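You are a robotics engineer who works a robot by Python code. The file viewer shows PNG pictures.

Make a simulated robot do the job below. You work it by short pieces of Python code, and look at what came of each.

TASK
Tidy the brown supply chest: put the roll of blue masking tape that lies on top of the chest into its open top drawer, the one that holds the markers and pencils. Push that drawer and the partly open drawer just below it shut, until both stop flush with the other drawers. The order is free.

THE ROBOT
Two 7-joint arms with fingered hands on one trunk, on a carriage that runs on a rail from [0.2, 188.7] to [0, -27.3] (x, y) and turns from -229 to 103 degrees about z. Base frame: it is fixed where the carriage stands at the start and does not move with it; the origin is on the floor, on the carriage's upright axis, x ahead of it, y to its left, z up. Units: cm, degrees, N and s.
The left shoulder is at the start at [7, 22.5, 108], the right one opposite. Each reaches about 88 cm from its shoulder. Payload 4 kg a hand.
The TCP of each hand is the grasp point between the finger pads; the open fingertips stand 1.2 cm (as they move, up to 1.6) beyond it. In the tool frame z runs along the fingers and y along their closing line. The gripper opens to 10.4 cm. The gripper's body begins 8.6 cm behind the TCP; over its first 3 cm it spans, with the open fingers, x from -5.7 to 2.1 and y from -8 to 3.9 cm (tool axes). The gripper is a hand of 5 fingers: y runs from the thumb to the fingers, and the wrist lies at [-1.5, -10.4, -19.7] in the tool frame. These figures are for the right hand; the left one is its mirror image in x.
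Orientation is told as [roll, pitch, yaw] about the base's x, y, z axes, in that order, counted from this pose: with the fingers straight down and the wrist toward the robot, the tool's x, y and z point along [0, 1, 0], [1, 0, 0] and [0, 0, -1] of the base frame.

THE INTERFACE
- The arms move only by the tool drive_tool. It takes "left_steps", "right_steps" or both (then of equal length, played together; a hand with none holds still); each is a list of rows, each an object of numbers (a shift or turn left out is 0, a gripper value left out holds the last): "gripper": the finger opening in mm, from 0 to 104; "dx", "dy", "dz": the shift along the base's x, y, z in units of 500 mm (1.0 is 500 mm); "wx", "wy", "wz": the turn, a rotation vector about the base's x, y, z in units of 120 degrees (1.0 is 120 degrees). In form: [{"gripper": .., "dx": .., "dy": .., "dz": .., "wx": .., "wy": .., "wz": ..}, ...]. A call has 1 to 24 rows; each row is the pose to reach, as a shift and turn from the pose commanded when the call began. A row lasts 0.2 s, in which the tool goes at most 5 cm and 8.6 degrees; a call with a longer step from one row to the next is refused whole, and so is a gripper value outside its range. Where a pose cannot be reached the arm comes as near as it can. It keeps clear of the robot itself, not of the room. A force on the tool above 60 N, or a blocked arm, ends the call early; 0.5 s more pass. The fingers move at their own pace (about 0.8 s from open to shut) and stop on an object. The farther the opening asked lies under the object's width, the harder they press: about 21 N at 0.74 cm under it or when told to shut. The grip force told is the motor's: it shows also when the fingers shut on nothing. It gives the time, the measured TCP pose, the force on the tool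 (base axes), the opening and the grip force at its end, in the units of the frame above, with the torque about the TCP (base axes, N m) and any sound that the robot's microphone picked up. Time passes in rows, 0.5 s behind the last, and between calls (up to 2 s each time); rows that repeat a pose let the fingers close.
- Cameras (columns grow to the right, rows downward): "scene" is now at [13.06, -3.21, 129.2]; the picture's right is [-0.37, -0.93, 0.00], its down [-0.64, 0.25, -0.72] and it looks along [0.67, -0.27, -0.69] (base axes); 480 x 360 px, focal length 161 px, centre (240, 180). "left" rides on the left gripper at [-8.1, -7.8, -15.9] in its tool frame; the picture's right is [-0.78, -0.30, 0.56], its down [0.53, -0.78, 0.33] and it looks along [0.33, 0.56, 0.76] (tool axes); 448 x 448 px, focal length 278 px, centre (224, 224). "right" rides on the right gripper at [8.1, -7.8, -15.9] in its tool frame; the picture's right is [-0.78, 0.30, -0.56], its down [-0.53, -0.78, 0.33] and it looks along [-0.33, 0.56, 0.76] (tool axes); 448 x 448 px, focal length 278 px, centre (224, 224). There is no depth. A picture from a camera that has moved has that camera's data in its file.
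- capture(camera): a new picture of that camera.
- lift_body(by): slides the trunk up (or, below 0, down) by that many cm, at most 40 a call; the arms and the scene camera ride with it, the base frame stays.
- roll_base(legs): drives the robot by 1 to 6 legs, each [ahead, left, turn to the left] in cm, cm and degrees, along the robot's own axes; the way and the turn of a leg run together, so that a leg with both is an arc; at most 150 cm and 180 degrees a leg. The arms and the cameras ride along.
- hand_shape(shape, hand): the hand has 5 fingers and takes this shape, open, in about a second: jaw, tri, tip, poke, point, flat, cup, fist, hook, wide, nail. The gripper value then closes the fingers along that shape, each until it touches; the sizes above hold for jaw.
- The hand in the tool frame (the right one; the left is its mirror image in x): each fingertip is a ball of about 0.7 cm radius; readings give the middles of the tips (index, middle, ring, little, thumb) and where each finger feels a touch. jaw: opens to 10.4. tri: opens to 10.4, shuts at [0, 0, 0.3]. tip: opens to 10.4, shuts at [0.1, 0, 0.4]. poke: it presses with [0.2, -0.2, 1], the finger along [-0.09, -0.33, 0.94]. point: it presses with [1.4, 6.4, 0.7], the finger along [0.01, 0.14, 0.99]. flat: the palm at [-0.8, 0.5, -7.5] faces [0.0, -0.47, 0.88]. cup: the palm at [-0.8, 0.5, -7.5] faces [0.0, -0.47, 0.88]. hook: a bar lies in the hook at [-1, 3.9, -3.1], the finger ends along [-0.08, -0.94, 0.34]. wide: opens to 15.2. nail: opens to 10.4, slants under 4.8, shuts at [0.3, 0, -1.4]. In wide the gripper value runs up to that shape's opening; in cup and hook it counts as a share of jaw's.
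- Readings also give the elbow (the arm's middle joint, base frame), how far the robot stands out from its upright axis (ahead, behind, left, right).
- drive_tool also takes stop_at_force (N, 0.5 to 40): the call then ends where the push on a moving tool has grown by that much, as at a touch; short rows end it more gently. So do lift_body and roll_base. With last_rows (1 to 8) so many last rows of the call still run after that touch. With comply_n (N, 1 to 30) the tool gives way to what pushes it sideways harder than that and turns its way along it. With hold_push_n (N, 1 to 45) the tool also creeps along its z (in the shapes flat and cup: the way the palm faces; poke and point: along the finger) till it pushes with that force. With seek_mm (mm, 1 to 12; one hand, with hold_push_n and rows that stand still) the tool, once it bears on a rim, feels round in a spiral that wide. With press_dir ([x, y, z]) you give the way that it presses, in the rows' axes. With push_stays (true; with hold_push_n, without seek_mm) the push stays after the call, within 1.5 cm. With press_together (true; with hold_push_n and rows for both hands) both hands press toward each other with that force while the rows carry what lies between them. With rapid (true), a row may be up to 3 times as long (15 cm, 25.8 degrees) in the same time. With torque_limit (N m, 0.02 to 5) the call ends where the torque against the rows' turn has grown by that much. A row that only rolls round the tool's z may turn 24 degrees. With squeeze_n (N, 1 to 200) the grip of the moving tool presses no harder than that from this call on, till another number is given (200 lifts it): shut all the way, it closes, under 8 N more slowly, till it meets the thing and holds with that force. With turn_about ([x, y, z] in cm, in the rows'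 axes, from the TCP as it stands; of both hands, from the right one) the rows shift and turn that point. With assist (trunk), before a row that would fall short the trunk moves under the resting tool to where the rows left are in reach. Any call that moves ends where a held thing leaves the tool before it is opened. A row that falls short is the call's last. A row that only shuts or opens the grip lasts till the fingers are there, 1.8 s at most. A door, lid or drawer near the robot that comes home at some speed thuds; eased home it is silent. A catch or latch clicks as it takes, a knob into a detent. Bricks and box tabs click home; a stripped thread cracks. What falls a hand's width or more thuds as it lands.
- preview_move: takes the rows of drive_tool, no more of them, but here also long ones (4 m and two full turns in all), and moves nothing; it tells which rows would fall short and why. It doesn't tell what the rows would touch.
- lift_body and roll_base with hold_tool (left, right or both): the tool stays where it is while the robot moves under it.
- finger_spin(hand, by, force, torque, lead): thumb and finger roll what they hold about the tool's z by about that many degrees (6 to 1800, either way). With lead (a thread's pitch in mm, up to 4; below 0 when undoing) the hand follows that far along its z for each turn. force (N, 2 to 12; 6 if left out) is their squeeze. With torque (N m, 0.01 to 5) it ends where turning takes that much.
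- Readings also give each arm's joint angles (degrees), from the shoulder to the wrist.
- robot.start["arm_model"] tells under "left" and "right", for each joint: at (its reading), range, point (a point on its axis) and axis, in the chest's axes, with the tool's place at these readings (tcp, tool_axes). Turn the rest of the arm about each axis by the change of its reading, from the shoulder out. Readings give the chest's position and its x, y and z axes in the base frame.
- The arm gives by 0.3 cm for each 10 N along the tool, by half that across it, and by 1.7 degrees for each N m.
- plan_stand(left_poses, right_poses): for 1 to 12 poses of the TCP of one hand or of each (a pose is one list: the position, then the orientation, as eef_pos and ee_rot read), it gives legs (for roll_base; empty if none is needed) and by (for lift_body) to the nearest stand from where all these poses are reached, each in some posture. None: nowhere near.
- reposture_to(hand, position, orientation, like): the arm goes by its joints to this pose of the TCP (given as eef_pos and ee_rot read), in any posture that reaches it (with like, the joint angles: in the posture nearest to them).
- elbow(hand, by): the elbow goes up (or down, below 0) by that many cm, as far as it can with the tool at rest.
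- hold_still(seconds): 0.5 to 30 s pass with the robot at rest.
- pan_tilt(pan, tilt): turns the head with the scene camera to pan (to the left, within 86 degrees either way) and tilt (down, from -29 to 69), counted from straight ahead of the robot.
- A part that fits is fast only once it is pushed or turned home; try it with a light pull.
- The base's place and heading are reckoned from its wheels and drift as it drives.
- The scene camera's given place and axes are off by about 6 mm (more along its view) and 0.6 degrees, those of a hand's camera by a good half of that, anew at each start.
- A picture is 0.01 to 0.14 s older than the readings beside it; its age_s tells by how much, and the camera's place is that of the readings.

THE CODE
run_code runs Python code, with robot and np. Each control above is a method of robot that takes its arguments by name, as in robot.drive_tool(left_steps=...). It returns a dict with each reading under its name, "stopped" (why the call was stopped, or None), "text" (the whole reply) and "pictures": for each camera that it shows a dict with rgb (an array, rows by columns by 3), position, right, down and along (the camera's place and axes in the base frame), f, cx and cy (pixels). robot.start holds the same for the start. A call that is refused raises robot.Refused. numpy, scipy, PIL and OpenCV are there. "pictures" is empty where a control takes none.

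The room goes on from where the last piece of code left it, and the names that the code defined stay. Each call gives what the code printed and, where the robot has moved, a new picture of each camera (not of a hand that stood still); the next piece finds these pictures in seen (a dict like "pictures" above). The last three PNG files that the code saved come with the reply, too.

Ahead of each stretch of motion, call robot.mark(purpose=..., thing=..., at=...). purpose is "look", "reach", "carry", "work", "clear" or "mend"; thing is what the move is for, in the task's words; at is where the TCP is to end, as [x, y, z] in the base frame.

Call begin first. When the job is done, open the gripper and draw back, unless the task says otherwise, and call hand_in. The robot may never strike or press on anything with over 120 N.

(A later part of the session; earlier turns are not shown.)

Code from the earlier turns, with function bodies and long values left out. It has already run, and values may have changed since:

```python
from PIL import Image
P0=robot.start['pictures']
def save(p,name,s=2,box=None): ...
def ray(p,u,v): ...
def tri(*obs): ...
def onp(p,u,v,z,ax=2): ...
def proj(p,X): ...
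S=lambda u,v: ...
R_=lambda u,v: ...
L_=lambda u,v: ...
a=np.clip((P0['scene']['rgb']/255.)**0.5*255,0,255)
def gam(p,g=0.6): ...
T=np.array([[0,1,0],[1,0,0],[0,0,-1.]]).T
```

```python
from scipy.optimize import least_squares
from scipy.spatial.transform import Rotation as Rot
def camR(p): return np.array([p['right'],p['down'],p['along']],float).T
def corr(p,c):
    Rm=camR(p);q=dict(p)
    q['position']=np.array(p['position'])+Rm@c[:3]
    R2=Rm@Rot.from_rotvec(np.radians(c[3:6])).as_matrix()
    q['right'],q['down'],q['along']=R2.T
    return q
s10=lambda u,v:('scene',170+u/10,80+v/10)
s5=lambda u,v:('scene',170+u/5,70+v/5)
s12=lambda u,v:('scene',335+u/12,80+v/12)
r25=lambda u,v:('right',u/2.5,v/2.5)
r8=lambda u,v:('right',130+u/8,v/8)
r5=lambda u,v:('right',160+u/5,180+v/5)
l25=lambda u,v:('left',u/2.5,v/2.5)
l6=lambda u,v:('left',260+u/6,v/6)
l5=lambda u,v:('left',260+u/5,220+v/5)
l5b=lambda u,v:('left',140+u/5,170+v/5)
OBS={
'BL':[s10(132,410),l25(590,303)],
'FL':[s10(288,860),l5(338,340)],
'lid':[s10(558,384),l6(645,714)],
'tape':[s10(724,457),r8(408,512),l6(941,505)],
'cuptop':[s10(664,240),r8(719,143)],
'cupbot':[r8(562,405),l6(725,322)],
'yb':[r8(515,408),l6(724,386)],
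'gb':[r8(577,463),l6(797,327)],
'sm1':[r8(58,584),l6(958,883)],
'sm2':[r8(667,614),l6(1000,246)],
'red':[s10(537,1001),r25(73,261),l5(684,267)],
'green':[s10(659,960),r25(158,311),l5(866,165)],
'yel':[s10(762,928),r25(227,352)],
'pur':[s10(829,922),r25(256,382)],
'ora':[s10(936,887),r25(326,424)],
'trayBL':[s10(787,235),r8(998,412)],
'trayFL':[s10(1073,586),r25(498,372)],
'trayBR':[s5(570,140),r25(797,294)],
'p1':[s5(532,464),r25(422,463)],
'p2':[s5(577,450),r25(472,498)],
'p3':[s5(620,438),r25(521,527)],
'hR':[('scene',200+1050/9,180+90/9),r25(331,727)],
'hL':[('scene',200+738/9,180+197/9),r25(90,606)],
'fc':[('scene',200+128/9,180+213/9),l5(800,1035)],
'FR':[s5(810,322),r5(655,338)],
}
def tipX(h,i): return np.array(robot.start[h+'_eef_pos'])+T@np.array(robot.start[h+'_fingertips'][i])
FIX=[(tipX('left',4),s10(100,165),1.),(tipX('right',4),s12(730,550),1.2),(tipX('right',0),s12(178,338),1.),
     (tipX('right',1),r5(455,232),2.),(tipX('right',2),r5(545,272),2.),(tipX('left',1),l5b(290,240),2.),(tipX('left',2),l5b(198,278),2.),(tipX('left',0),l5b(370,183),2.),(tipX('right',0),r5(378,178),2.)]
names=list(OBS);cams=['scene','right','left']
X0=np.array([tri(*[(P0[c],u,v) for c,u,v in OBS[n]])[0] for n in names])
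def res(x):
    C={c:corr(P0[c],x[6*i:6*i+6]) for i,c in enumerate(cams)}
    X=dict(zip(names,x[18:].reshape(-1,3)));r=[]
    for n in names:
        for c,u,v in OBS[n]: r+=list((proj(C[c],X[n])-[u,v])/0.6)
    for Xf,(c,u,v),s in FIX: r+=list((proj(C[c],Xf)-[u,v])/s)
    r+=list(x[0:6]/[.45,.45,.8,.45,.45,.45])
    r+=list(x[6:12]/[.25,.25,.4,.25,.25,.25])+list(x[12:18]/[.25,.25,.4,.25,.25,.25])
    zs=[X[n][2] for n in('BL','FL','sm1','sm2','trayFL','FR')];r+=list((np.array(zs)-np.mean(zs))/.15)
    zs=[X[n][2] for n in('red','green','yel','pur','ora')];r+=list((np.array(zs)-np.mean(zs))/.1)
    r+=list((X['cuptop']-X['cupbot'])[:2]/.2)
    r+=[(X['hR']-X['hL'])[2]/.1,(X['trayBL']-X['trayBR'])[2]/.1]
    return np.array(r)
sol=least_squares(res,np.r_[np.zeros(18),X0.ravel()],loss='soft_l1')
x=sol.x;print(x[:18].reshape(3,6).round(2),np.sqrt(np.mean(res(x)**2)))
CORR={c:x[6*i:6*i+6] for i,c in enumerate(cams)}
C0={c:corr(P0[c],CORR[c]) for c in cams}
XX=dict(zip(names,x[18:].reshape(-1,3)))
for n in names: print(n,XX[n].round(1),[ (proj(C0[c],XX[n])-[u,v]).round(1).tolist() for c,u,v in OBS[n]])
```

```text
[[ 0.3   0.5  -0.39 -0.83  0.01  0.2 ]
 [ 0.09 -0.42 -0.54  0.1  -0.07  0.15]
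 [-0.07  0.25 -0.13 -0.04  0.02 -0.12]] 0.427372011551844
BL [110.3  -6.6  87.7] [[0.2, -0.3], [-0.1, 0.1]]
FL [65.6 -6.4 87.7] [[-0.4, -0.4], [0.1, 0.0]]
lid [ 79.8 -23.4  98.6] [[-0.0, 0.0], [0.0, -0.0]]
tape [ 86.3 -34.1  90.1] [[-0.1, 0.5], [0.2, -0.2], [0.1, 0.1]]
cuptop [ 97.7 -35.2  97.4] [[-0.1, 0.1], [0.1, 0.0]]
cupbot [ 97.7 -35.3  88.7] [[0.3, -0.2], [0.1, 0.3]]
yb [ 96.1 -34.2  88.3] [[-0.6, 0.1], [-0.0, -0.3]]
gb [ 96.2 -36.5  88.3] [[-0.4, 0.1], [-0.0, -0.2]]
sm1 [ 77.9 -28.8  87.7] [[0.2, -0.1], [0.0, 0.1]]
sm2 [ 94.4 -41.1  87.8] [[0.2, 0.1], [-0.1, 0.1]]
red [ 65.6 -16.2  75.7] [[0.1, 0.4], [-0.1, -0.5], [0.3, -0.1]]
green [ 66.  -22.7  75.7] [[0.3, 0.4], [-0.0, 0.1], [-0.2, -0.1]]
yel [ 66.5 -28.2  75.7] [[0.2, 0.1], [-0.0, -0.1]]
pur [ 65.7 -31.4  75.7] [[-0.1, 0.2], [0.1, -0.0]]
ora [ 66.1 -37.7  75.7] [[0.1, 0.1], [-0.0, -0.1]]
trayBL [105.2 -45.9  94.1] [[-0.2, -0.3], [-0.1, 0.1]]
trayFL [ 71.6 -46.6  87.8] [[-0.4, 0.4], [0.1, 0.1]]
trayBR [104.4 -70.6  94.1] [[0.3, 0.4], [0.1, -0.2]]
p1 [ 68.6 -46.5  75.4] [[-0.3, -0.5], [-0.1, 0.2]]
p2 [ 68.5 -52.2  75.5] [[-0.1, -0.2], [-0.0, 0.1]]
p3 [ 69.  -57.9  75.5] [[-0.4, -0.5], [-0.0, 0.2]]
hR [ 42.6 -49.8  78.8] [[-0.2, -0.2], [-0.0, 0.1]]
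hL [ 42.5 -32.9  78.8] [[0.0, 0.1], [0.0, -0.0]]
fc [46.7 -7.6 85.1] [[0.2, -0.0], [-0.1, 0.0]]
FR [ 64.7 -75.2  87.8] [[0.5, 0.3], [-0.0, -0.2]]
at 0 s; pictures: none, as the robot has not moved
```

```python
from PIL import ImageDraw
def on(o,z,ax=2,C=None):
    c,u,v=o;return onp((C or C0)[c],u,v,z,ax)
c=np.array([86.3,-34.1])
for o in [l6(735,560),l6(1020,355),l6(800,645),l6(850,405),r8(310,370),r8(250,430),r8(563,580),r8(500,660)]:
    q=on(o,90.1);print('outer',q,np.linalg.norm(q[:2]-c).round(2))
for o in [l6(788,540),l6(1010,394),l6(1095,470),l6(880,615),r8(296,450),r8(522,570),r8(470,622),r8(340,408)]:
    q=on(o,90.1);print('inner',q,np.linalg.norm(q[:2]-c).round(2))
for o in [l6(490,760),l6(700,596),l6(803,690),l6(600,838)]:
    q=on(o,98.6);print('lid',q,np.linalg.norm(q[:2]-XX['lid'][:2]).round(2))
for o in [r8(600,50),r8(845,215),r8(790,275)]:
    q=on(o,97.4);print('cup',q,np.linalg.norm(q[:2]-XX['cuptop'][:2]).round(2))
print('pencil tips',on(s10(603,85),99,0),on(s10(645,80),99,0))
print('tray front-left top',on(r25(533,325),94.1),on(s10(1090,485),94.1))
s9=lambda u,v:('scene',200+u/9,180+v/9)
print('front top right',on(s5(947,445),85.1),'bottom right',on(s5(880,549),46.3,0),'bottom left',on(s9(170,405),46.7,0))
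print('inner top corner', on(l5(760,955),85.1), 'box corner',on(l5(880,897),48.7,0))
print('2nd drawer corner', [on(l5(650,677),-7.6,1),on(l5(625,630),-7.6,1)],[on(l5(650,677),z) for z in (68,70,72,74)])
print('3rd?', [on(l5(520,403),-7.6,1)],[on(l5(520,403),z) for z in (30,40,50,55)])
print('h2',tri((C0['scene'],)+s9(612,252)[1:],(C0['right'],)+r25(165,619)[1:]),tri((C0['scene'],)+s9(833,183)[1:],(C0['right'],)+r25(268,670)[1:]))
for nm,o,y in [('h2L',s9(612,252),-32.9),('h2R',s9(833,183),-49.8),('h3L',s9(480,382),-32.9),('h3R',s9(668,314),-49.8),('h4R',s9(623,436),-49.8),('h4L',s9(462,488),-32.9),('botleft',s9(165,597),-7.6),('seam',s9(160,490),-7.6)]:
    print(nm,on(o,y,1))
print('foot',on(s9(178,612),0))
print('sill',on(s5(735,168),-80,1),on(s5(1100,325),-80,1))
print('base board',on(s5(625,728),0),on(s5(835,1000),0))
print('table',[on(l25(585,425),z) for z in(40,50,60)],tri((C0['left'],585/2.5,425/2.5),(C0['scene'],170+3,80+62.3)))
```

```text
outer [ 88.9 -30.1  90.1] 4.77
outer [ 88.9 -37.9  90.1] 4.6
outer [ 85.2 -29.6  90.1] 4.63
outer [ 90.9 -34.7  90.1] 4.64
outer [ 88.1 -30.1  90.1] 4.39
outer [ 84.4 -30.   90.1] 4.52
outer [ 88.6 -38.2  90.1] 4.7
outer [ 83.9 -38.1  90.1] 4.66
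inner [ 88.3 -31.3  90.1] 3.44
inner [ 88.  -37.   90.1] 3.36
inner [ 84.5 -36.6  90.1] 3.08
inner [ 84.5 -31.3  90.1] 3.33
inner [ 85.  -31.1  90.1] 3.27
inner [ 87.7 -37.2  90.1] 3.4
inner [ 84.3 -36.9  90.1] 3.44
inner [ 87.7 -31.2  90.1] 3.22
lid [ 81.3 -20.6  98.6] 3.2
lid [ 81.7 -25.8  98.6] 3.02
lid [ 78.  -25.8  98.6] 2.98
lid [ 77.8 -21.1  98.6] 3.09
cup [ 96.7 -31.6  97.4] 3.75
cup [100.  -38.9  97.4] 4.35
cup [ 95.2 -38.6  97.4] 4.19
pencil tips [ 99.  -32.6 104.9] [ 99.  -34.9 104.9]
tray front-left top [ 71.4 -46.1  94.1] [ 70.3 -45.7  94.1]
front top right [ 46.6 -74.5  85.1] bottom right [ 46.3 -73.9  72.5] bottom left [46.7 -7.8 71.1]
inner top corner [48.4 -7.7 85.1] box corner [ 48.7 -10.9  84.7]
2nd drawer corner [array([54.8, -7.6, 71.7]), array([56.4, -7.6, 70.7])] [array([54.8, -7.2, 68. ]), array([54.8, -7.4, 70. ]), array([54.8, -7.6, 72. ]), array([54.8, -7.8, 74. ])]
3rd? [array([67. , -7.6, 57.3])] [array([71.6, -5.5, 30. ]), array([69.9, -6.2, 40. ]), array([68.2, -7. , 50. ]), array([67.4, -7.4, 55. ])]
h2 (array([ 50.6, -35. ,  61.6]), [1.68, 1.68]) (array([ 47.8, -44.9,  67.6]), [0.37, 0.37])
h2L [ 50.3 -32.9  64.8]
h2R [ 52.5 -49.8  60.2]
h3L [ 62.7 -32.9  32.4]
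h3R [ 63.5 -49.8  30.8]
h4R [ 65.2 -49.8   8.8]
h4L [ 63.9 -32.9  13.7]
botleft [73.1 -7.6 -5.9]
seam [57.2 -7.6 44.1]
foot [68.7 -8.1  0. ]
sill [ 85.6 -80.   95.7] [ 44.2 -80.   97. ]
base board [ 71.6 -81.9   0. ] [ 21.5 -82.7   0. ]
table [array([144. ,  12.5,  40. ]), array([134.3,   9.7,  50. ]), array([124.6,   6.9,  60. ])] (array([109.3,   2.6,  75.9]), [0.17, 0.17])
at 0 s; pictures: none, as the robot has not moved
```

```python
from scipy.interpolate import PchipInterpolator, CubicSpline
from scipy.spatial.transform import RotationSpline, Slerp
T0=np.array([[0,1,0],[1,0,0],[0,0,-1.]]).T
def RM(rpy): return Rot.from_euler('xyz',rpy,degrees=True).as_matrix()@T0
def row(p0,r0,p,r,g=None):
    d=(np.array(p,float)-np.array(p0,float))/50
    w=Rot.from_matrix(RM(r)@RM(r0).T).as_rotvec(degrees=True)/120
    o=dict(dx=float(d[0]),dy=float(d[1]),dz=float(d[2]),wx=float(w[0]),wy=float(w[1]),wz=float(w[2]))
    if g is not None:o['gripper']=float(g)
    return o
last=robot.start
p0,r0=last['right_eef_pos'],last['right_ee_rot']
for pit,yaw in [(0,0),(-6,0),(-10,0),(-10,-10),(-15,-10)]:
    a=np.radians(yaw);g=np.array([86.3-3.9*np.cos(a),-34.1-3.9*np.sin(a),89.5])
    o=robot.preview_move(right_steps=[row(p0,r0,g+[-3,0,9],[0,pit,yaw]),row(p0,r0,g,[0,pit,yaw])])
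    print(pit,yaw,o['text'])
print(o.keys())
print('right wall floor',on(r5(430,275),75),on(r5(340,565),75),'top',on(r5(520,320),84.3),on(r5(470,520),84.3))
print('scene wall floor',on(s5(668,378),75),on(s5(785,470),75),'top',on(s5(740,362),84.3),on(s5(865,455),84.3))
print('black pencil',on(r5(242,155),75.4),on(r5(105,432),75.4))
print('front inner', on(l5(885,797),75),on(l5(890,830),84.3))
print('ruler',on(s5(278,488),75.1),on(s5(535,415),75.1))
save(gam(P0['scene'],.6),'s.png',4,(280,0,480,300))
```

```text
0 0 right hand would fall short: row 1, 2 (row 1: joint 1, 2 at its end (1 is at the shoulder); short by 3.0 cm and 0.0 degrees; no clear posture reaches the last pose from here; it does with the tool turned by [0.0, -30.0, 0.0] degrees about the base axes; with assist the robot looks for a place from which the rows are in reach)
right fingertips at the last pose, as now bent (base frame): [[88.2, -33.4, 89.2], [88.3, -35.1, 89.1], [88.3, -36.8, 89.5], [88.1, -38.3, 91.4], [76.5, -34.0, 89.3]]
-6 0 right hand would fall short: row 1, 2 (row 1: joint 1, 2 at its end (1 is at the shoulder); short by 0.9 cm and 0.0 degrees; another posture of the arm reaches the last pose; with assist the robot looks for a place from which the rows are in reach)
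right fingertips at the last pose, as now bent (base frame): [[88.2, -33.4, 89.8], [88.3, -35.1, 89.7], [88.3, -36.8, 90.1], [87.9, -38.3, 92.0], [76.6, -34.0, 88.7]]
-10 0 every row is in reach
right fingertips at the last pose, as now bent (base frame): [[88.2, -33.4, 90.2], [88.3, -35.1, 90.1], [88.2, -36.8, 90.5], [87.7, -38.3, 92.4], [76.6, -34.0, 88.3]]
-10 -10 right hand would fall short: row 2 (row 2: joint 1, 2 at its end (1 is at the shoulder); short by 9.6 cm and 0.0 degrees; another posture of the arm reaches the last pose; with assist the robot looks for a place from which the rows are in reach)
right fingertips at the last pose, as now bent (base frame): [[88.2, -33.7, 90.2], [88.1, -35.4, 90.1], [87.7, -37.1, 90.5], [86.9, -38.5, 92.4], [76.8, -32.3, 88.3]]
-15 -10 every row is in reach
right fingertips at the last pose, as now bent (base frame): [[88.2, -33.7, 90.7], [88.0, -35.4, 90.6], [87.6, -37.1, 91.0], [86.7, -38.4, 92.8], [76.9, -32.3, 87.8]]
dict_keys(['stopped', 'text', 'every row is in reach', 'right fingertips at the last pose, as now bent (base frame)', 'pictures'])
right wall floor [ 69.9 -70.4  75. ] [ 53.1 -70.4  75. ] top [ 63.7 -70.3  84.3] [ 53.6 -70.4  84.3]
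scene wall floor [ 77. -71.  75.] [ 57.6 -71.2  75. ] top [ 65.6 -68.2  84.3] [ 48.9 -67.7  84.3]
black pencil [ 69.1 -57.9  75.4] [ 52.7 -57.2  75.4]
front inner [ 49.8 -12.   75. ] [ 49.8 -11.9  84.3]
ruler [ 74.9 -20.2  75.1] [ 76.3 -51.7  75.1]
at 0 s; pictures: scene, s.png
```

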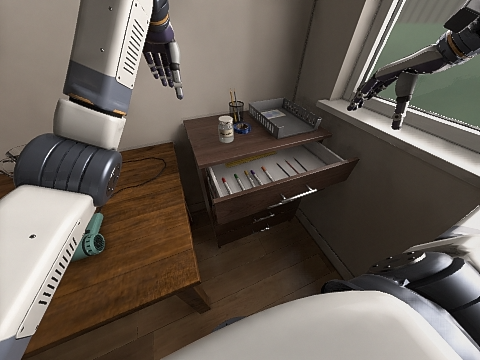

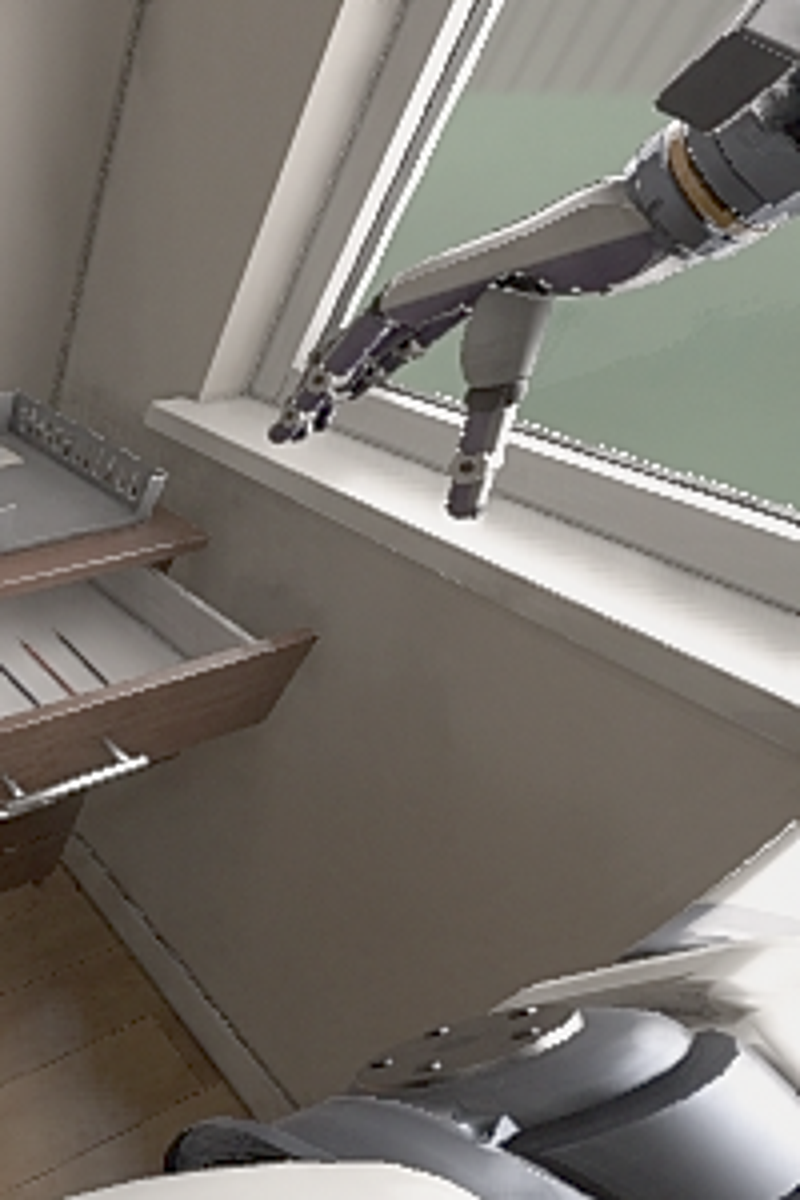

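```python
AM=robot.start['arm_model']['right']
CH=np.array([0.1,0.05,108.02])
def fk(q,M=AM,ch=CH):
    Rm=np.eye(3);t=np.zeros(3);pts=[]
    for i in range(7):
        p=np.array(M['point'][i]);a=np.array(M['axis'][i]);a=a/np.linalg.norm(a)
        pts.append(Rm@p+t+ch)
        Ri=Rot.from_rotvec(a*np.radians(q[i]-M['at'][i])).as_matrix()
        t=Rm@(p-Ri@p)+t;Rm=Rm@Ri
    return Rm@np.array(M['tcp'])+t+ch,Rm@np.array(M['tool_axes']).T,np.array(pts)
lo,hi=np.array(AM['range']).T
def ik(p,r,q0,w=0.002,ch=CH):
    Rt=RM(r);q0=np.array(q0,float)
    def f(q):
        a,b,_=fk(q,ch=ch);return np.r_[a-p,Rot.from_matrix(b@Rt.T).as_rotvec(degrees=True)*.3,(q-q0)*w]
    s=least_squares(f,np.clip(q0,lo+.1,hi-.1),bounds=(lo,hi));return s.x,np.linalg.norm(f(s.x)[:6])
q_s=np.array(AM['at'])
print(fk(q_s)[0])
for seed in ([70,20,0,50,0,-60,0],[80,25,-40,50,40,-60,0],[14,84,40,109,91,-108,16],[-60,140,120,50,90,-60,0]):
  for p,r in [([82.4,-34.1,89.5],[0,0,0]),([82.4,-34.1,89.5],[0,-10,0]),([79,-34.1,99],[0,-10,0]),([57,-60.5,76.7],[0,-10,-70])]:
    q,e=ik(np.array(p),r,seed);print(seed,p,r,q.round(0),round(e,2),fk(q)[2][[3,5]].round(0).tolist())
for mid in ([50,-44,108],[42,-38,108],[50,-40,104],[55,-45,112],[45,-42,102]):
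    o=robot.preview_move(right_steps=[row(p0,r0,mid,[0,-3,0]),row(p0,r0,[79,-34.1,99],[0,-10,0]),row(p0,r0,[82.4,-34.1,89.5],[0,-10,0]),row(p0,r0,[82.4,-34.1,89.5],[0,-5,0])])
    print(mid,o['text'].split('\n')[0])
```

```text
[ 37.16 -48.22 112.71]
[70, 20, 0, 50, 0, -60, 0] [82.4, -34.1, 89.5] [0, 0, 0] [ 87.  11.   3.   8.   5. -59. -14.] 0.04 [[40.0, -29.0, 108.0], [72.0, -36.0, 109.0]]
[70, 20, 0, 50, 0, -60, 0] [82.4, -34.1, 89.5] [0, -10, 0] [ 68.  12.   2.  42.  12. -65. -11.] 0.0 [[39.0, -30.0, 98.0], [69.0, -36.0, 107.0]]
[70, 20, 0, 50, 0, -60, 0] [79, -34.1, 99] [0, -10, 0] [ 71.  14.   1.  56.  12. -80.  -9.] 0.0 [[39.0, -31.0, 99.0], [65.0, -36.0, 117.0]]
[70, 20, 0, 50, 0, -60, 0] [57, -60.5, 76.7] [0, -10, -70] [ 32.  17.  26.  82. -29. -79.  35.] 0.0 [[26.0, -33.0, 82.0], [51.0, -48.0, 94.0]]
[80, 25, -40, 50, 40, -60, 0] [82.4, -34.1, 89.5] [0, 0, 0] [ 88.  14. -37.   8.  44. -58. -10.] 0.04 [[40.0, -29.0, 108.0], [72.0, -36.0, 109.0]]
[80, 25, -40, 50, 40, -60, 0] [82.4, -34.1, 89.5] [0, -10, 0] [ 73.  26. -38.  42.  43. -58.   4.] 0.0 [[37.0, -36.0, 100.0], [69.0, -36.0, 107.0]]
[80, 25, -40, 50, 40, -60, 0] [79, -34.1, 99] [0, -10, 0] [ 77.  31. -37.  56.  43. -72.   9.] 0.0 [[37.0, -39.0, 103.0], [65.0, -36.0, 117.0]]
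[80, 25, -40, 50, 40, -60, 0] [57, -60.5, 76.7] [0, -10, -70] [ 28.  50. -15.  82.   7. -86.  70.] 0.0 [[19.0, -48.0, 89.0], [51.0, -48.0, 94.0]]
[14, 84, 40, 109, 91, -108, 16] [82.4, -34.1, 89.5] [0, 0, 0] [ 86.  13. -22.  10.  29. -59. -11.] 0.06 [[40.0, -30.0, 108.0], [72.0, -36.0, 109.0]]
[14, 84, 40, 109, 91, -108, 16] [82.4, -34.1, 89.5] [0, -10, 0] [ 69.  20. -20.  42.  29. -62.  -2.] 0.0 [[38.0, -34.0, 98.0], [69.0, -36.0, 107.0]]
[14, 84, 40, 109, 91, -108, 16] [79, -34.1, 99] [0, -10, 0] [ 73.  24. -21.  56.  31. -76.   2.] 0.0 [[38.0, -36.0, 101.0], [65.0, -36.0, 117.0]]
[14, 84, 40, 109, 91, -108, 16] [57, -60.5, 76.7] [0, -10, -70] [ 27.  47. -10.  82.   4. -86.  67.] 0.0 [[19.0, -47.0, 88.0], [51.0, -48.0, 94.0]]
[-60, 140, 120, 50, 90, -60, 0] [82.4, -34.1, 89.5] [0, 0, 0] [-66. 147.  36.  60. 114. -23.  22.] 5.24 [[34.0, -40.0, 118.0], [65.0, -36.0, 108.0]]
[-60, 140, 120, 50, 90, -60, 0] [82.4, -34.1, 89.5] [0, -10, 0] [-66. 147.  34.  62. 102. -16.  34.] 3.64 [[34.0, -40.0, 118.0], [64.0, -36.0, 107.0]]
[-60, 140, 120, 50, 90, -60, 0] [79, -34.1, 99] [0, -10, 0] [-66. 144.  55.  56. 103. -39.  20.] 0.0 [[34.0, -41.0, 119.0], [65.0, -36.0, 117.0]]
[-60, 140, 120, 50, 90, -60, 0] [57, -60.5, 76.7] [0, -10, -70] [-66. 124.  25.  82.  56. -56. 117.] 0.0 [[26.0, -50.0, 114.0], [51.0, -48.0, 94.0]]
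[50, -44, 108] every row is in reach
[42, -38, 108] every row is in reach
[50, -40, 104] every row is in reach
[55, -45, 112] right hand would fall short: row 3, 4 (row 3: joint 1, 2 at its end (1 is at the shoulder); short by 7.9 cm and 0.0 degrees; another posture of the arm reaches the last pose; with assist the robot looks for a place from which the rows are in reach)
[45, -42, 102] every row is in reach
at 0 s; pictures: scene
```

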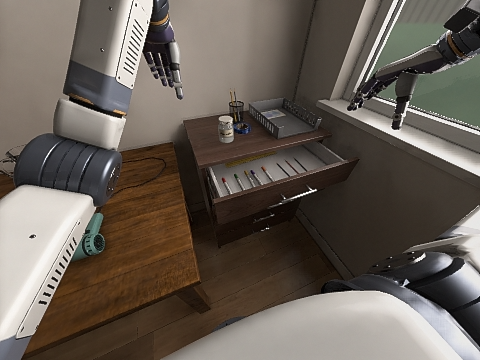

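```python
def path(p0,r0,wps,g0=None,vmax=4.2,wmax=7.5,n=None,ease=(1,1)):
    # wps: list of (pos,rpy,grip or None)
    P=np.array([p0]+[w[0] for w in wps],float);E=np.array([r0]+[w[1] for w in wps],float)
    seg=np.maximum(np.linalg.norm(np.diff(P,axis=0),axis=1)/vmax,np.linalg.norm(np.diff(E,axis=0),axis=1)/wmax)
    s=np.r_[0,np.cumsum(np.maximum(seg,1e-3))]
    fp,fe=PchipInterpolator(s,P),PchipInterpolator(s,E)
    G=[g0]
    for w in wps:G.append(w[2] if w[2] is not None else G[-1])
    fg=PchipInterpolator(s,G) if g0 is not None else None
    for N in ([n] if n else range(2,25)):
        k=np.arange(N)+.5
        v=np.ones(N)
        if ease[0]:v=np.minimum(v,k/2.5)
        if ease[1]:v=np.minimum(v,(N-k)/3.0)
        u=np.cumsum(v)/v.sum()*s[-1]
        pp,ee=fp(u),fe(u)
        dp=np.linalg.norm(np.diff(np.vstack([P[0],pp]),axis=0),axis=1).max()
        de=np.linalg.norm(np.diff(np.vstack([E[0],ee]),axis=0),axis=1).max()
        if dp<=vmax*1.1 and de<=wmax*1.1:break
    rows=[row(p0,r0,pp[i],ee[i],None if fg is None else np.clip(fg(u[i]),0,104)) for i in range(N)]
    return rows,pp,ee
def show(o,h='right'):
    for k in ('stopped','time_s',h+'_eef_pos',h+'_ee_rot',h+'_ft_force',h+'_moment',h+'_width',h+'_grasp_force',h+'_fingertips',h+'_joint angles',h+'_elbow','chest position'):
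        print(k,o.get(k))
    std=set(robot.start.keys())
    for k in o:
        if k not in std: print('  *',k,o[k])
wps=[([50,-40.5,105],[0,-4,0],85),([66,-35.5,100.5],[0,-10,0],55),([80,-34.2,97],[0,-12,0],40)]
rows,pp,ee=path(p0,r0,wps,g0=104)
print(len(rows),robot.preview_move(right_steps=rows+[row(p0,r0,[82.4,-34.1,89.5],[0,-5,0])])['text'])
robot.mark(purpose='reach',thing='roll of blue masking tape',at=[82.4,-34.1,89.6])
o=robot.hand_shape(shape='tip',hand='right');show(o)
last=robot.drive_tool(right_steps=rows);show(last)
```

```text
14 right hand would fall short: row 15 (row 15: joint 1, 2 at its end (1 is at the shoulder); short by 7.4 cm and 7.0 degrees; another posture of the arm reaches the last pose; with assist the robot looks for a place from which the rows are in reach)
right fingertips at the last pose, as now bent (base frame): [[88.2, -33.4, 89.7], [88.3, -35.1, 89.6], [88.3, -36.8, 90.0], [87.9, -38.3, 91.9], [76.5, -34.0, 88.8]]
stopped None
time_s 0.9
right_eef_pos [37.05, -48.38, 112.69]
right_ee_rot [-0.1, 0.0, 0.0]
right_ft_force [-0.3, 0.3, -0.3]
right_moment [-0.01, -0.01, -0.03]
right_width 10.31
right_grasp_force 0.1
right_fingertips [[0.0, 5.82, 0.32], [-0.94, -0.3, -4.24], [-2.53, -0.85, -4.96], [-3.55, -0.93, -5.56], [-0.03, -5.84, 0.26]]
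right_joint angles [14.1, 84.6, 40.6, 109.2, 91.0, -108.2, 16.5]
right_elbow [8.78, -56.34, 106.37]
chest position [0.1, 0.05, 108.02]
stopped None
time_s 4.2
right_eef_pos [79.9, -34.2, 97.01]
right_ee_rot [0.2, -11.7, 0.2]
right_ft_force [0.2, -0.4, -0.1]
right_moment [-0.01, 0.0, 0.03]
right_width 3.61
right_grasp_force 0.0
right_fingertips [[-0.06, 2.72, 0.57], [-0.85, -0.41, -4.65], [-2.48, -0.69, -5.48], [-3.61, -0.78, -6.19], [0.0, -2.8, 0.31]]
right_joint angles [-66.1, 146.5, 48.0, 54.7, 108.1, -33.0, 19.6]
right_elbow [34.05, -40.04, 118.67]
chest position [0.04, -0.0, 107.91]
  * right joints allow a turn about the tool's z of [10.0, 0.0]
at 4 s; pictures: scene, right
```

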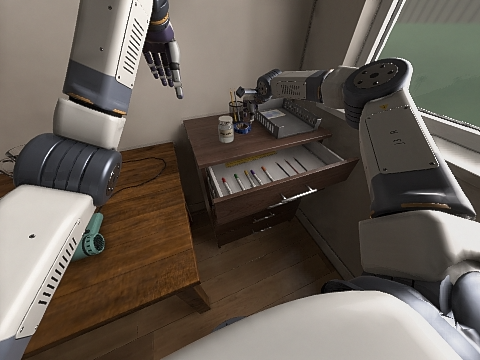

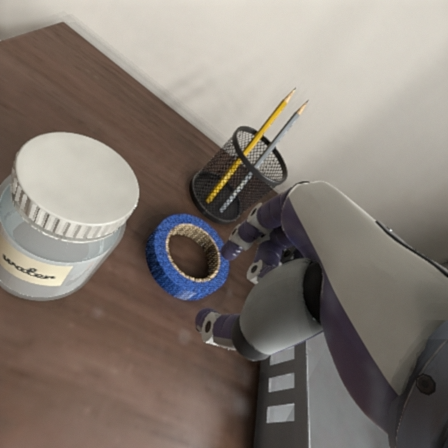

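```python
P1=dict(seen)
C1={'right':corr(P1['right'],CORR['right']),'scene':corr(P1['scene'],CORR['scene'])}
def circ(c,r,z,n=72):
    a=np.linspace(0,2*np.pi,n);return np.c_[c[0]+r*np.cos(a),c[1]+r*np.sin(a),np.full(n,z)]
def overlay(p,curves,name,s=5,box=None,g=.85):
    im=Image.fromarray(gam(p,g)['rgb'].astype(np.uint8))
    box=box or (0,0,im.width,im.height)
    im=im.crop(box);im=im.resize((int(im.width*s),int(im.height*s)),Image.BICUBIC);d=ImageDraw.Draw(im)
    for cu,col in curves:
        pts=[tuple((proj(p,X)-box[:2])*s) for X in cu]
        if len(pts)==1: d.ellipse([pts[0][0]-3,pts[0][1]-3,pts[0][0]+3,pts[0][1]+3],outline=col)
        else: d.line(pts,fill=col,width=1)
    im.save(name)
def tips(o,h='right'): return np.array(o[h+'_eef_pos'])+np.array(o[h+'_fingertips'])@RM(o[h+'_ee_rot']).T
c=[86.3,-34.1]
overlay(C1['right'],[(circ(c,4.6,90.1),'red'),(circ(c,3.2,90.1),'red'),(circ(c,4.6,87.7),'yellow'),(circ([97.7,-35.2],4.1,97.4),'red')]+[([t],'lime') for t in tips(last)],'r.png',5,(120,110,320,360))
save(gam(P1['scene'],.7),'s.png',8,(200,50,340,170))
qn=np.array(last['right_joint angles'])
for th in (8,12,16,20):
    Rz=Rot.from_euler('z',-th,degrees=True).as_matrix()
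    out=[]
    for p,r in [([82.4,-34.1,89.5],[0,-12,0]),([80,-34.1,97],[0,-12,0]),([60,-50,98],[0,-12,-40]),([57,-60.5,76.7],[0,-12,-70])]:
        q,e=ik(Rz@np.array(p),[r[0],r[1],r[2]-th],qn);out.append((q.round(0).tolist(),round(e,2)))
    print(th,out)
```

```text
8 [([-66.0, 140.0, 32.0, 58.0, 112.0, -20.0, 23.0], np.float64(0.0)), ([-58.0, 134.0, 40.0, 66.0, 100.0, -32.0, 27.0], np.float64(0.0)), ([-49.0, 95.0, 58.0, 104.0, 51.0, -78.0, 67.0], np.float64(0.0)), ([-66.0, 104.0, 35.0, 88.0, 43.0, -66.0, 112.0], np.float64(0.0))]
12 [([-65.0, 131.0, 37.0, 63.0, 98.0, -24.0, 30.0], np.float64(0.0)), ([-53.0, 127.0, 37.0, 70.0, 95.0, -33.0, 30.0], np.float64(0.0)), ([-52.0, 87.0, 66.0, 106.0, 48.0, -82.0, 64.0], np.float64(0.0)), ([-66.0, 94.0, 39.0, 90.0, 38.0, -69.0, 107.0], np.float64(0.0))]
16 [([-61.0, 124.0, 35.0, 67.0, 92.0, -25.0, 33.0], np.float64(0.0)), ([-49.0, 120.0, 36.0, 73.0, 90.0, -35.0, 31.0], np.float64(0.0)), ([-56.0, 80.0, 74.0, 108.0, 47.0, -84.0, 60.0], np.float64(0.0)), ([-66.0, 85.0, 44.0, 91.0, 35.0, -71.0, 103.0], np.float64(0.0))]
20 [([-57.0, 116.0, 36.0, 70.0, 86.0, -28.0, 34.0], np.float64(0.0)), ([-46.0, 111.0, 40.0, 76.0, 83.0, -41.0, 31.0], np.float64(0.0)), ([6.0, 139.0, -42.0, 109.0, 68.0, -32.0, 95.0], np.float64(0.01)), ([-66.0, 76.0, 48.0, 93.0, 32.0, -72.0, 99.0], np.float64(0.0))]
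at 4 s; pictures: r.png, s.png
```

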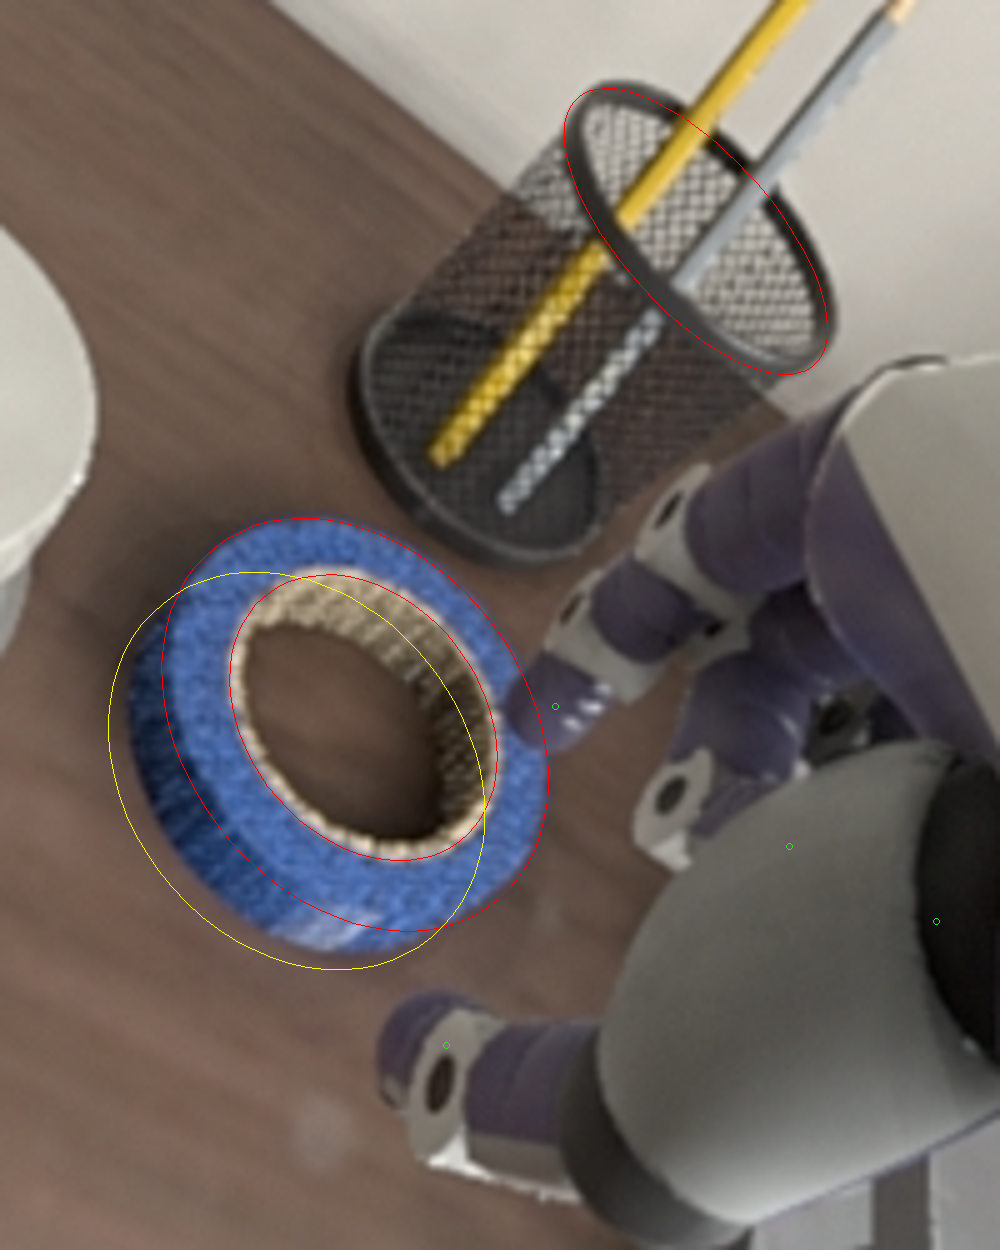

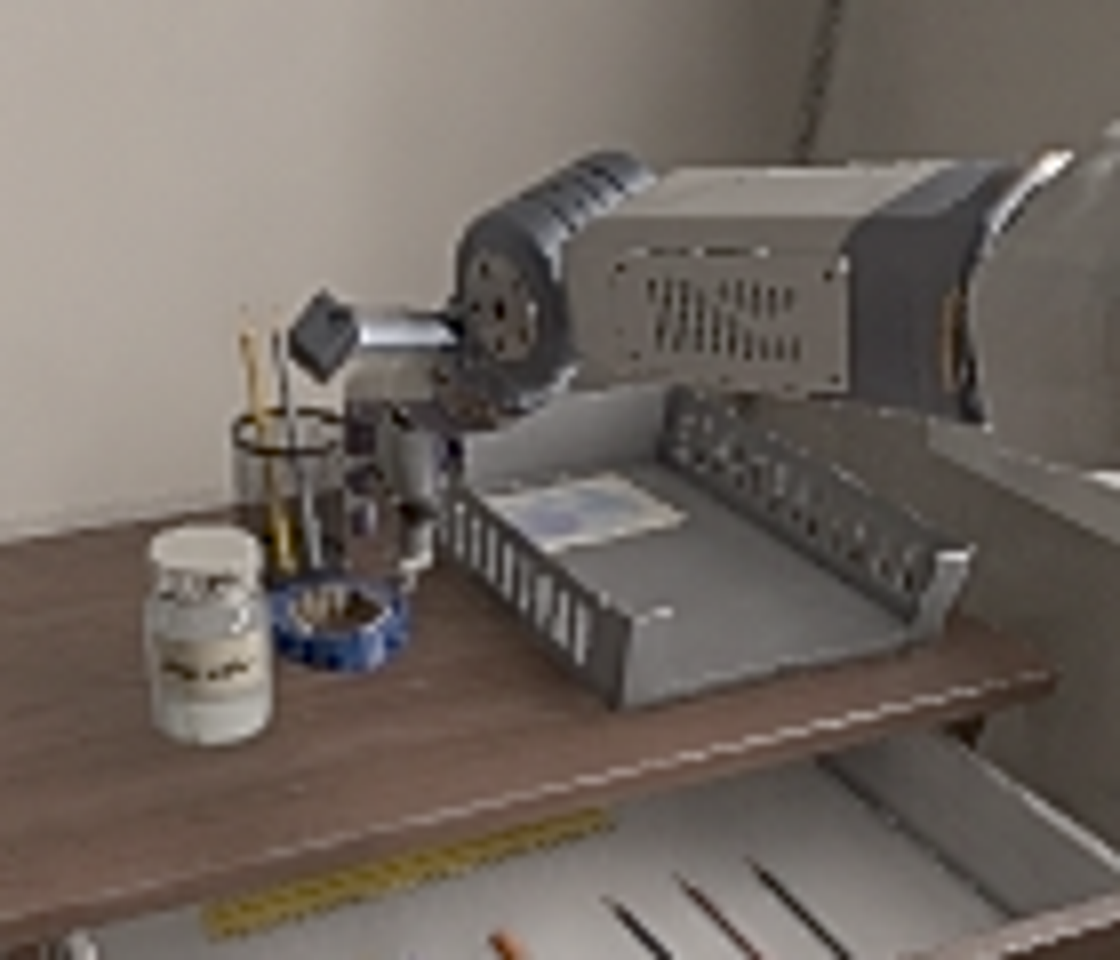

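```python
n5=lambda u,v:('r1',120+u/5,110+v/5)
OBS['yb'].append(n5(440,460));OBS['gb'].append(n5(507,505));OBS['sm1'].append(n5(322,1135))
OBS['cuptop'].append(n5(697,225));OBS['BL'].append(('r1',62,21.5))
OBS['tape'].append(n5(364,711))
PV=dict(P0);PV['r1']=P1['right'];IDX={'scene':0,'right':1,'left':2,'r1':1}
tp=tips(last)
FIX2=FIX+[(tp[0],n5(552,708),2.),(tp[4],n5(435,1045),2.)]
def res2(x):
    C={c:corr(PV[c],x[6*i:6*i+6]) for c,i in IDX.items()}
    X=dict(zip(names,x[18:].reshape(-1,3)));r=[]
    for n in names:
        for c,u,v in OBS[n]: r+=list((proj(C[c],X[n])-[u,v])/(1. if c=='r1' else .6))
    for Xf,(c,u,v),s in FIX2: r+=list((proj(C[c],Xf)-[u,v])/s)
    r+=list(x[0:6]/[.45,.45,.8,.45,.45,.45])
    r+=list(x[6:12]/[.25,.25,.4,.25,.25,.25])+list(x[12:18]/[.25,.25,.4,.25,.25,.25])
    zs=[X[n][2] for n in('BL','FL','sm1','sm2','trayFL','FR')];r+=list((np.array(zs)-np.mean(zs))/.15)
    zs=[X[n][2] for n in('red','green','yel','pur','ora')];r+=list((np.array(zs)-np.mean(zs))/.1)
    r+=list((X['cuptop']-X['cupbot'])[:2]/.2)
    r+=[(X['hR']-X['hL'])[2]/.1,(X['trayBL']-X['trayBR'])[2]/.1]
    return np.array(r)
x2=least_squares(res2,x,loss='soft_l1').x
print(x2[:18].reshape(3,6).round(2))
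CORR={c:x2[6*i:6*i+6] for i,c in enumerate(cams)}
C0={c:corr(PV[c],x2[6*i:6*i+6]) for c,i in IDX.items()}
XX=dict(zip(names,x2[18:].reshape(-1,3)))
for n in names: print(n,XX[n].round(2),[ (proj(C0[c],XX[n])-[u,v]).round(1).tolist() for c,u,v in OBS[n]])
zt=XX['tape'][2];c=XX['tape'][:2]
overlay(C0['r1'],[(circ(c,4.6,zt),'red'),(circ(c,3.2,zt),'red'),(circ(c,4.6,zt-1.9),'yellow'),(circ(c,3.1,zt-1.9),'yellow')],'r.png',9,(135,200,245,315))
```

```text
[[ 0.37  0.51 -0.27 -0.74  0.05  0.15]
 [ 0.1  -0.46 -0.53  0.05 -0.02  0.19]
 [-0.06  0.22 -0.35 -0.13  0.1  -0.24]]
BL [109.68  -6.58  88.11] [[-0.1, -0.3], [-0.2, 0.7], [0.6, 0.3]]
FL [65.41 -6.57 88.02] [[-0.4, -0.6], [0.1, 0.1]]
lid [ 79.76 -23.56  98.71] [[0.0, -0.0], [-0.0, 0.0]]
tape [ 86.26 -34.18  90.19] [[-0.2, 0.6], [0.1, -0.2], [-0.2, 0.3], [2.1, 0.5]]
cuptop [ 97.84 -35.25  97.35] [[-0.4, 0.3], [-0.2, -0.1], [0.9, 0.5]]
cupbot [ 97.77 -35.4   88.7 ] [[0.4, -0.1], [-0.2, 0.3]]
yb [ 96.06 -34.31  88.43] [[-0.4, 0.1], [0.1, -0.6], [-0.6, -0.2]]
gb [ 96.15 -36.59  88.44] [[-0.3, 0.1], [0.0, -0.3], [-0.3, -0.1]]
sm1 [ 77.61 -29.01  88.07] [[0.5, 0.2], [1.6, -0.0], [-84.2, -22.3]]
sm2 [ 94.24 -41.19  88.04] [[0.2, -0.2], [0.1, 0.1]]
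red [ 65.45 -16.43  75.96] [[0.3, 0.3], [-0.3, -0.3], [0.2, -0.3]]
green [ 65.86 -22.83  76.01] [[0.5, 0.3], [-0.1, 0.3], [-0.2, -0.2]]
yel [ 66.42 -28.36  75.97] [[0.2, -0.0], [-0.0, -0.1]]
pur [ 65.54 -31.47  75.98] [[0.0, 0.1], [0.0, -0.0]]
ora [ 65.97 -37.76  75.97] [[0.2, 0.0], [-0.0, -0.1]]
trayBL [105.08 -46.02  94.19] [[-0.2, -0.2], [-0.0, 0.1]]
trayFL [ 71.39 -46.57  88.09] [[-0.2, 0.3], [0.1, 0.0]]
trayBR [104.29 -70.69  94.18] [[0.3, 0.5], [0.1, -0.2]]
p1 [ 68.53 -46.52  75.63] [[-0.3, -0.5], [-0.0, 0.2]]
p2 [ 68.42 -52.19  75.74] [[-0.1, -0.1], [-0.0, 0.1]]
p3 [ 68.88 -57.89  75.69] [[-0.4, -0.5], [-0.0, 0.2]]
hR [ 42.63 -49.77  79.03] [[-0.2, -0.2], [-0.0, 0.1]]
hL [ 42.53 -32.98  79.03] [[-0.0, 0.0], [0.0, 0.0]]
fc [46.55 -7.76 85.36] [[0.4, -0.0], [-0.1, 0.0]]
FR [ 64.43 -75.03  88.06] [[0.6, 0.3], [-0.0, -0.3]]
at 4 s; pictures: r.png
```

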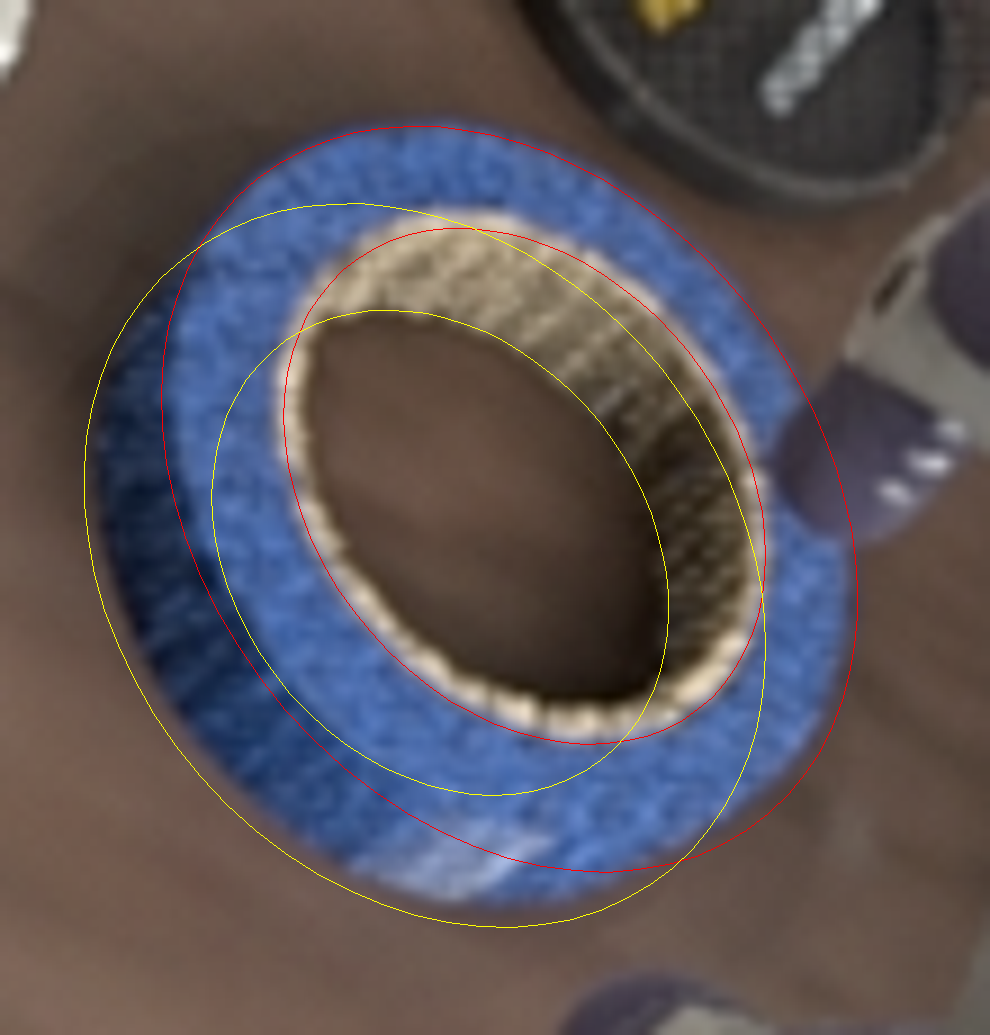

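```python
robot.mark(purpose='reach',thing='roll of blue masking tape',at=[82.5,-34.1,89.7])
last=robot.roll_base(legs=[[0,0,15]],hold_tool='right');show(last)
print(last['robot x, y, heading'],last['chest axes'],last['left_eef_pos'])
p0,r0=last['right_eef_pos'],last['right_ee_rot']
for pit in (-12,-9,-6):
    print(pit,robot.preview_move(right_steps=[row(p0,r0,[82.4,-34.1,93],[0,pit,0]),row(p0,r0,[82.5,-34.1,89.5],[0,pit,0])])['text'].split('\n')[0])
```

```text
stopped None
time_s 7.0
right_eef_pos [79.98, -34.22, 96.97]
right_ee_rot [0.4, -12.0, 0.0]
right_ft_force [0.2, 0.3, 0.5]
right_moment [0.01, 0.02, -0.03]
right_width 3.83
right_grasp_force 0.2
right_fingertips [[0.03, 2.63, 0.28], [-0.85, -0.41, -4.65], [-2.48, -0.69, -5.48], [-3.61, -0.78, -6.19], [0.0, -2.8, 0.31]]
right_joint angles [-48.4, 122.5, 33.4, 72.4, 93.7, -33.1, 30.6]
right_elbow [34.91, -42.95, 119.46]
chest position [0.05, -0.02, 107.91]
[-0.3, 0.14, 15.0] [[0.966, 0.2584, 0.0001], [-0.2584, 0.966, 0.0002], [0.0, -0.0002, 1.0]] [61.54, 10.85, 116.63]
-12 every row is in reach
-9 every row is in reach
-6 every row is in reach
at 7 s; pictures: scene, left
```

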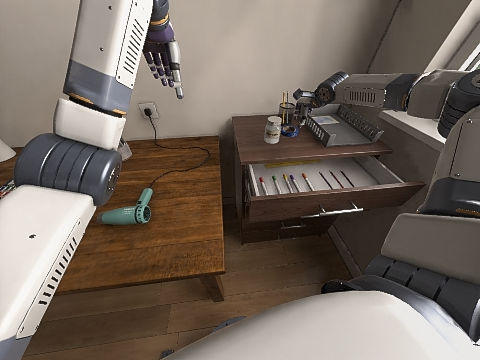

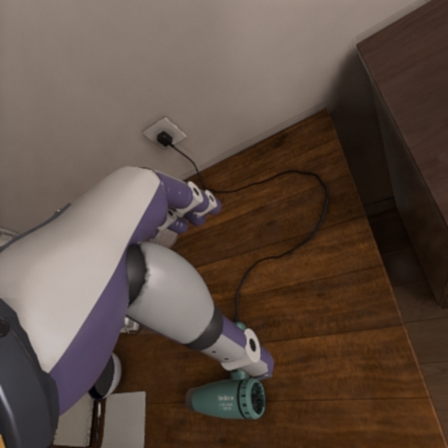

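```python
def cap(c):
    p=robot.capture(camera=c)['pictures'][c];return corr(p,CORR[c])
p2=cap('right')
c=[86.4,-34.1]
overlay(p2,[(circ(c,4.5,90.1),'red'),(circ(c,3.05,90.1),'red'),(circ(c,4.5,88.2),'yellow')]+[([t],'lime') for t in tips(last)],'r.png',7,(135,200,275,345))
```

```text
at 7 s; pictures: r.png
```

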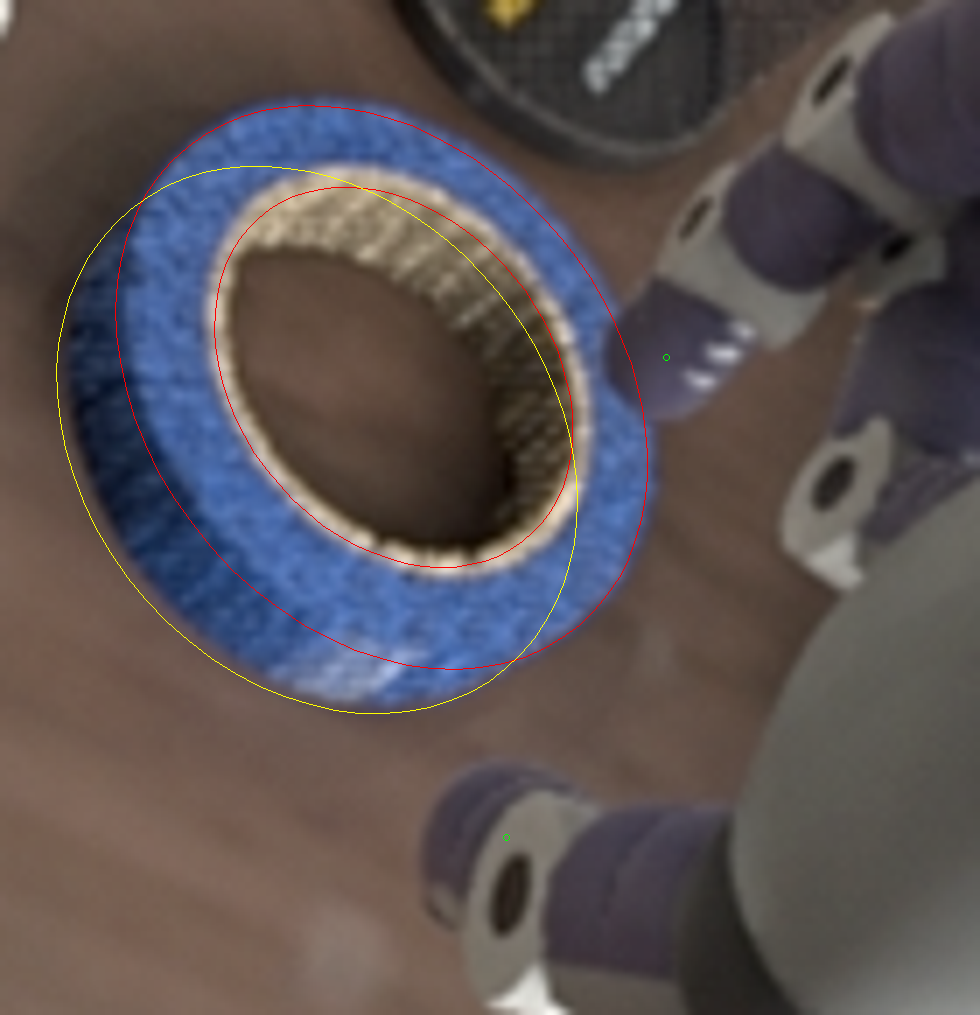

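```python
p0,r0=last['right_eef_pos'],last['right_ee_rot']
rows,pp,ee=path(p0,r0,[([82.6,-34.2,92.3],[0,-8,0],33),([82.75,-34.2,89.6],[0,-8,0],33)],g0=40,vmax=1.3,ease=(0,1))
pv=robot.preview_move(right_steps=rows);print(len(rows),pv['text'])
assert 'every row is in reach' in pv['text']
last=robot.drive_tool(right_steps=rows,stop_at_force=4);show(last)
p2=cap('right')
c=[86.55,-34.2]
overlay(p2,[(circ(c,4.5,90.1),'red'),(circ(c,3.05,90.1),'red')]+[([t],'lime') for t in tips(last)],'r.png',6,(150,150,320,340))
print(tips(last).round(2))
```

```text
8 every row is in reach
right fingertips at the last pose, as now bent (base frame): [[85.4, -34.1, 89.7], [81.6, -35.0, 94.3], [81.2, -36.6, 95.0], [81.0, -37.7, 95.7], [79.9, -34.1, 89.0]]
stopped None
time_s 10.7
right_eef_pos [82.55, -34.2, 89.74]
right_ee_rot [-0.3, -8.3, 0.1]
right_ft_force [-0.2, 0.0, -0.3]
right_moment [-0.01, 0.02, 0.03]
right_width 3.23
right_grasp_force 0.1
right_fingertips [[0.03, 2.4, 0.45], [-0.85, -0.41, -4.65], [-2.48, -0.69, -5.48], [-3.61, -0.78, -6.19], [0.02, -2.56, 0.33]]
right_joint angles [-62.7, 128.4, 35.8, 60.6, 105.2, -28.5, 22.0]
right_elbow [38.85, -39.69, 116.85]
chest position [0.04, 0.01, 107.87]
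  * right joints allow a turn about the tool's z of [60.0, -10.0]
[[ 84.99 -34.17  89.64]
 [ 81.47 -35.03  94.29]
 [ 81.08 -36.65  95.08]
 [ 80.89 -37.78  95.77]
 [ 80.06 -34.19  89.04]]
at 11 s; pictures: scene, right, r.png
```

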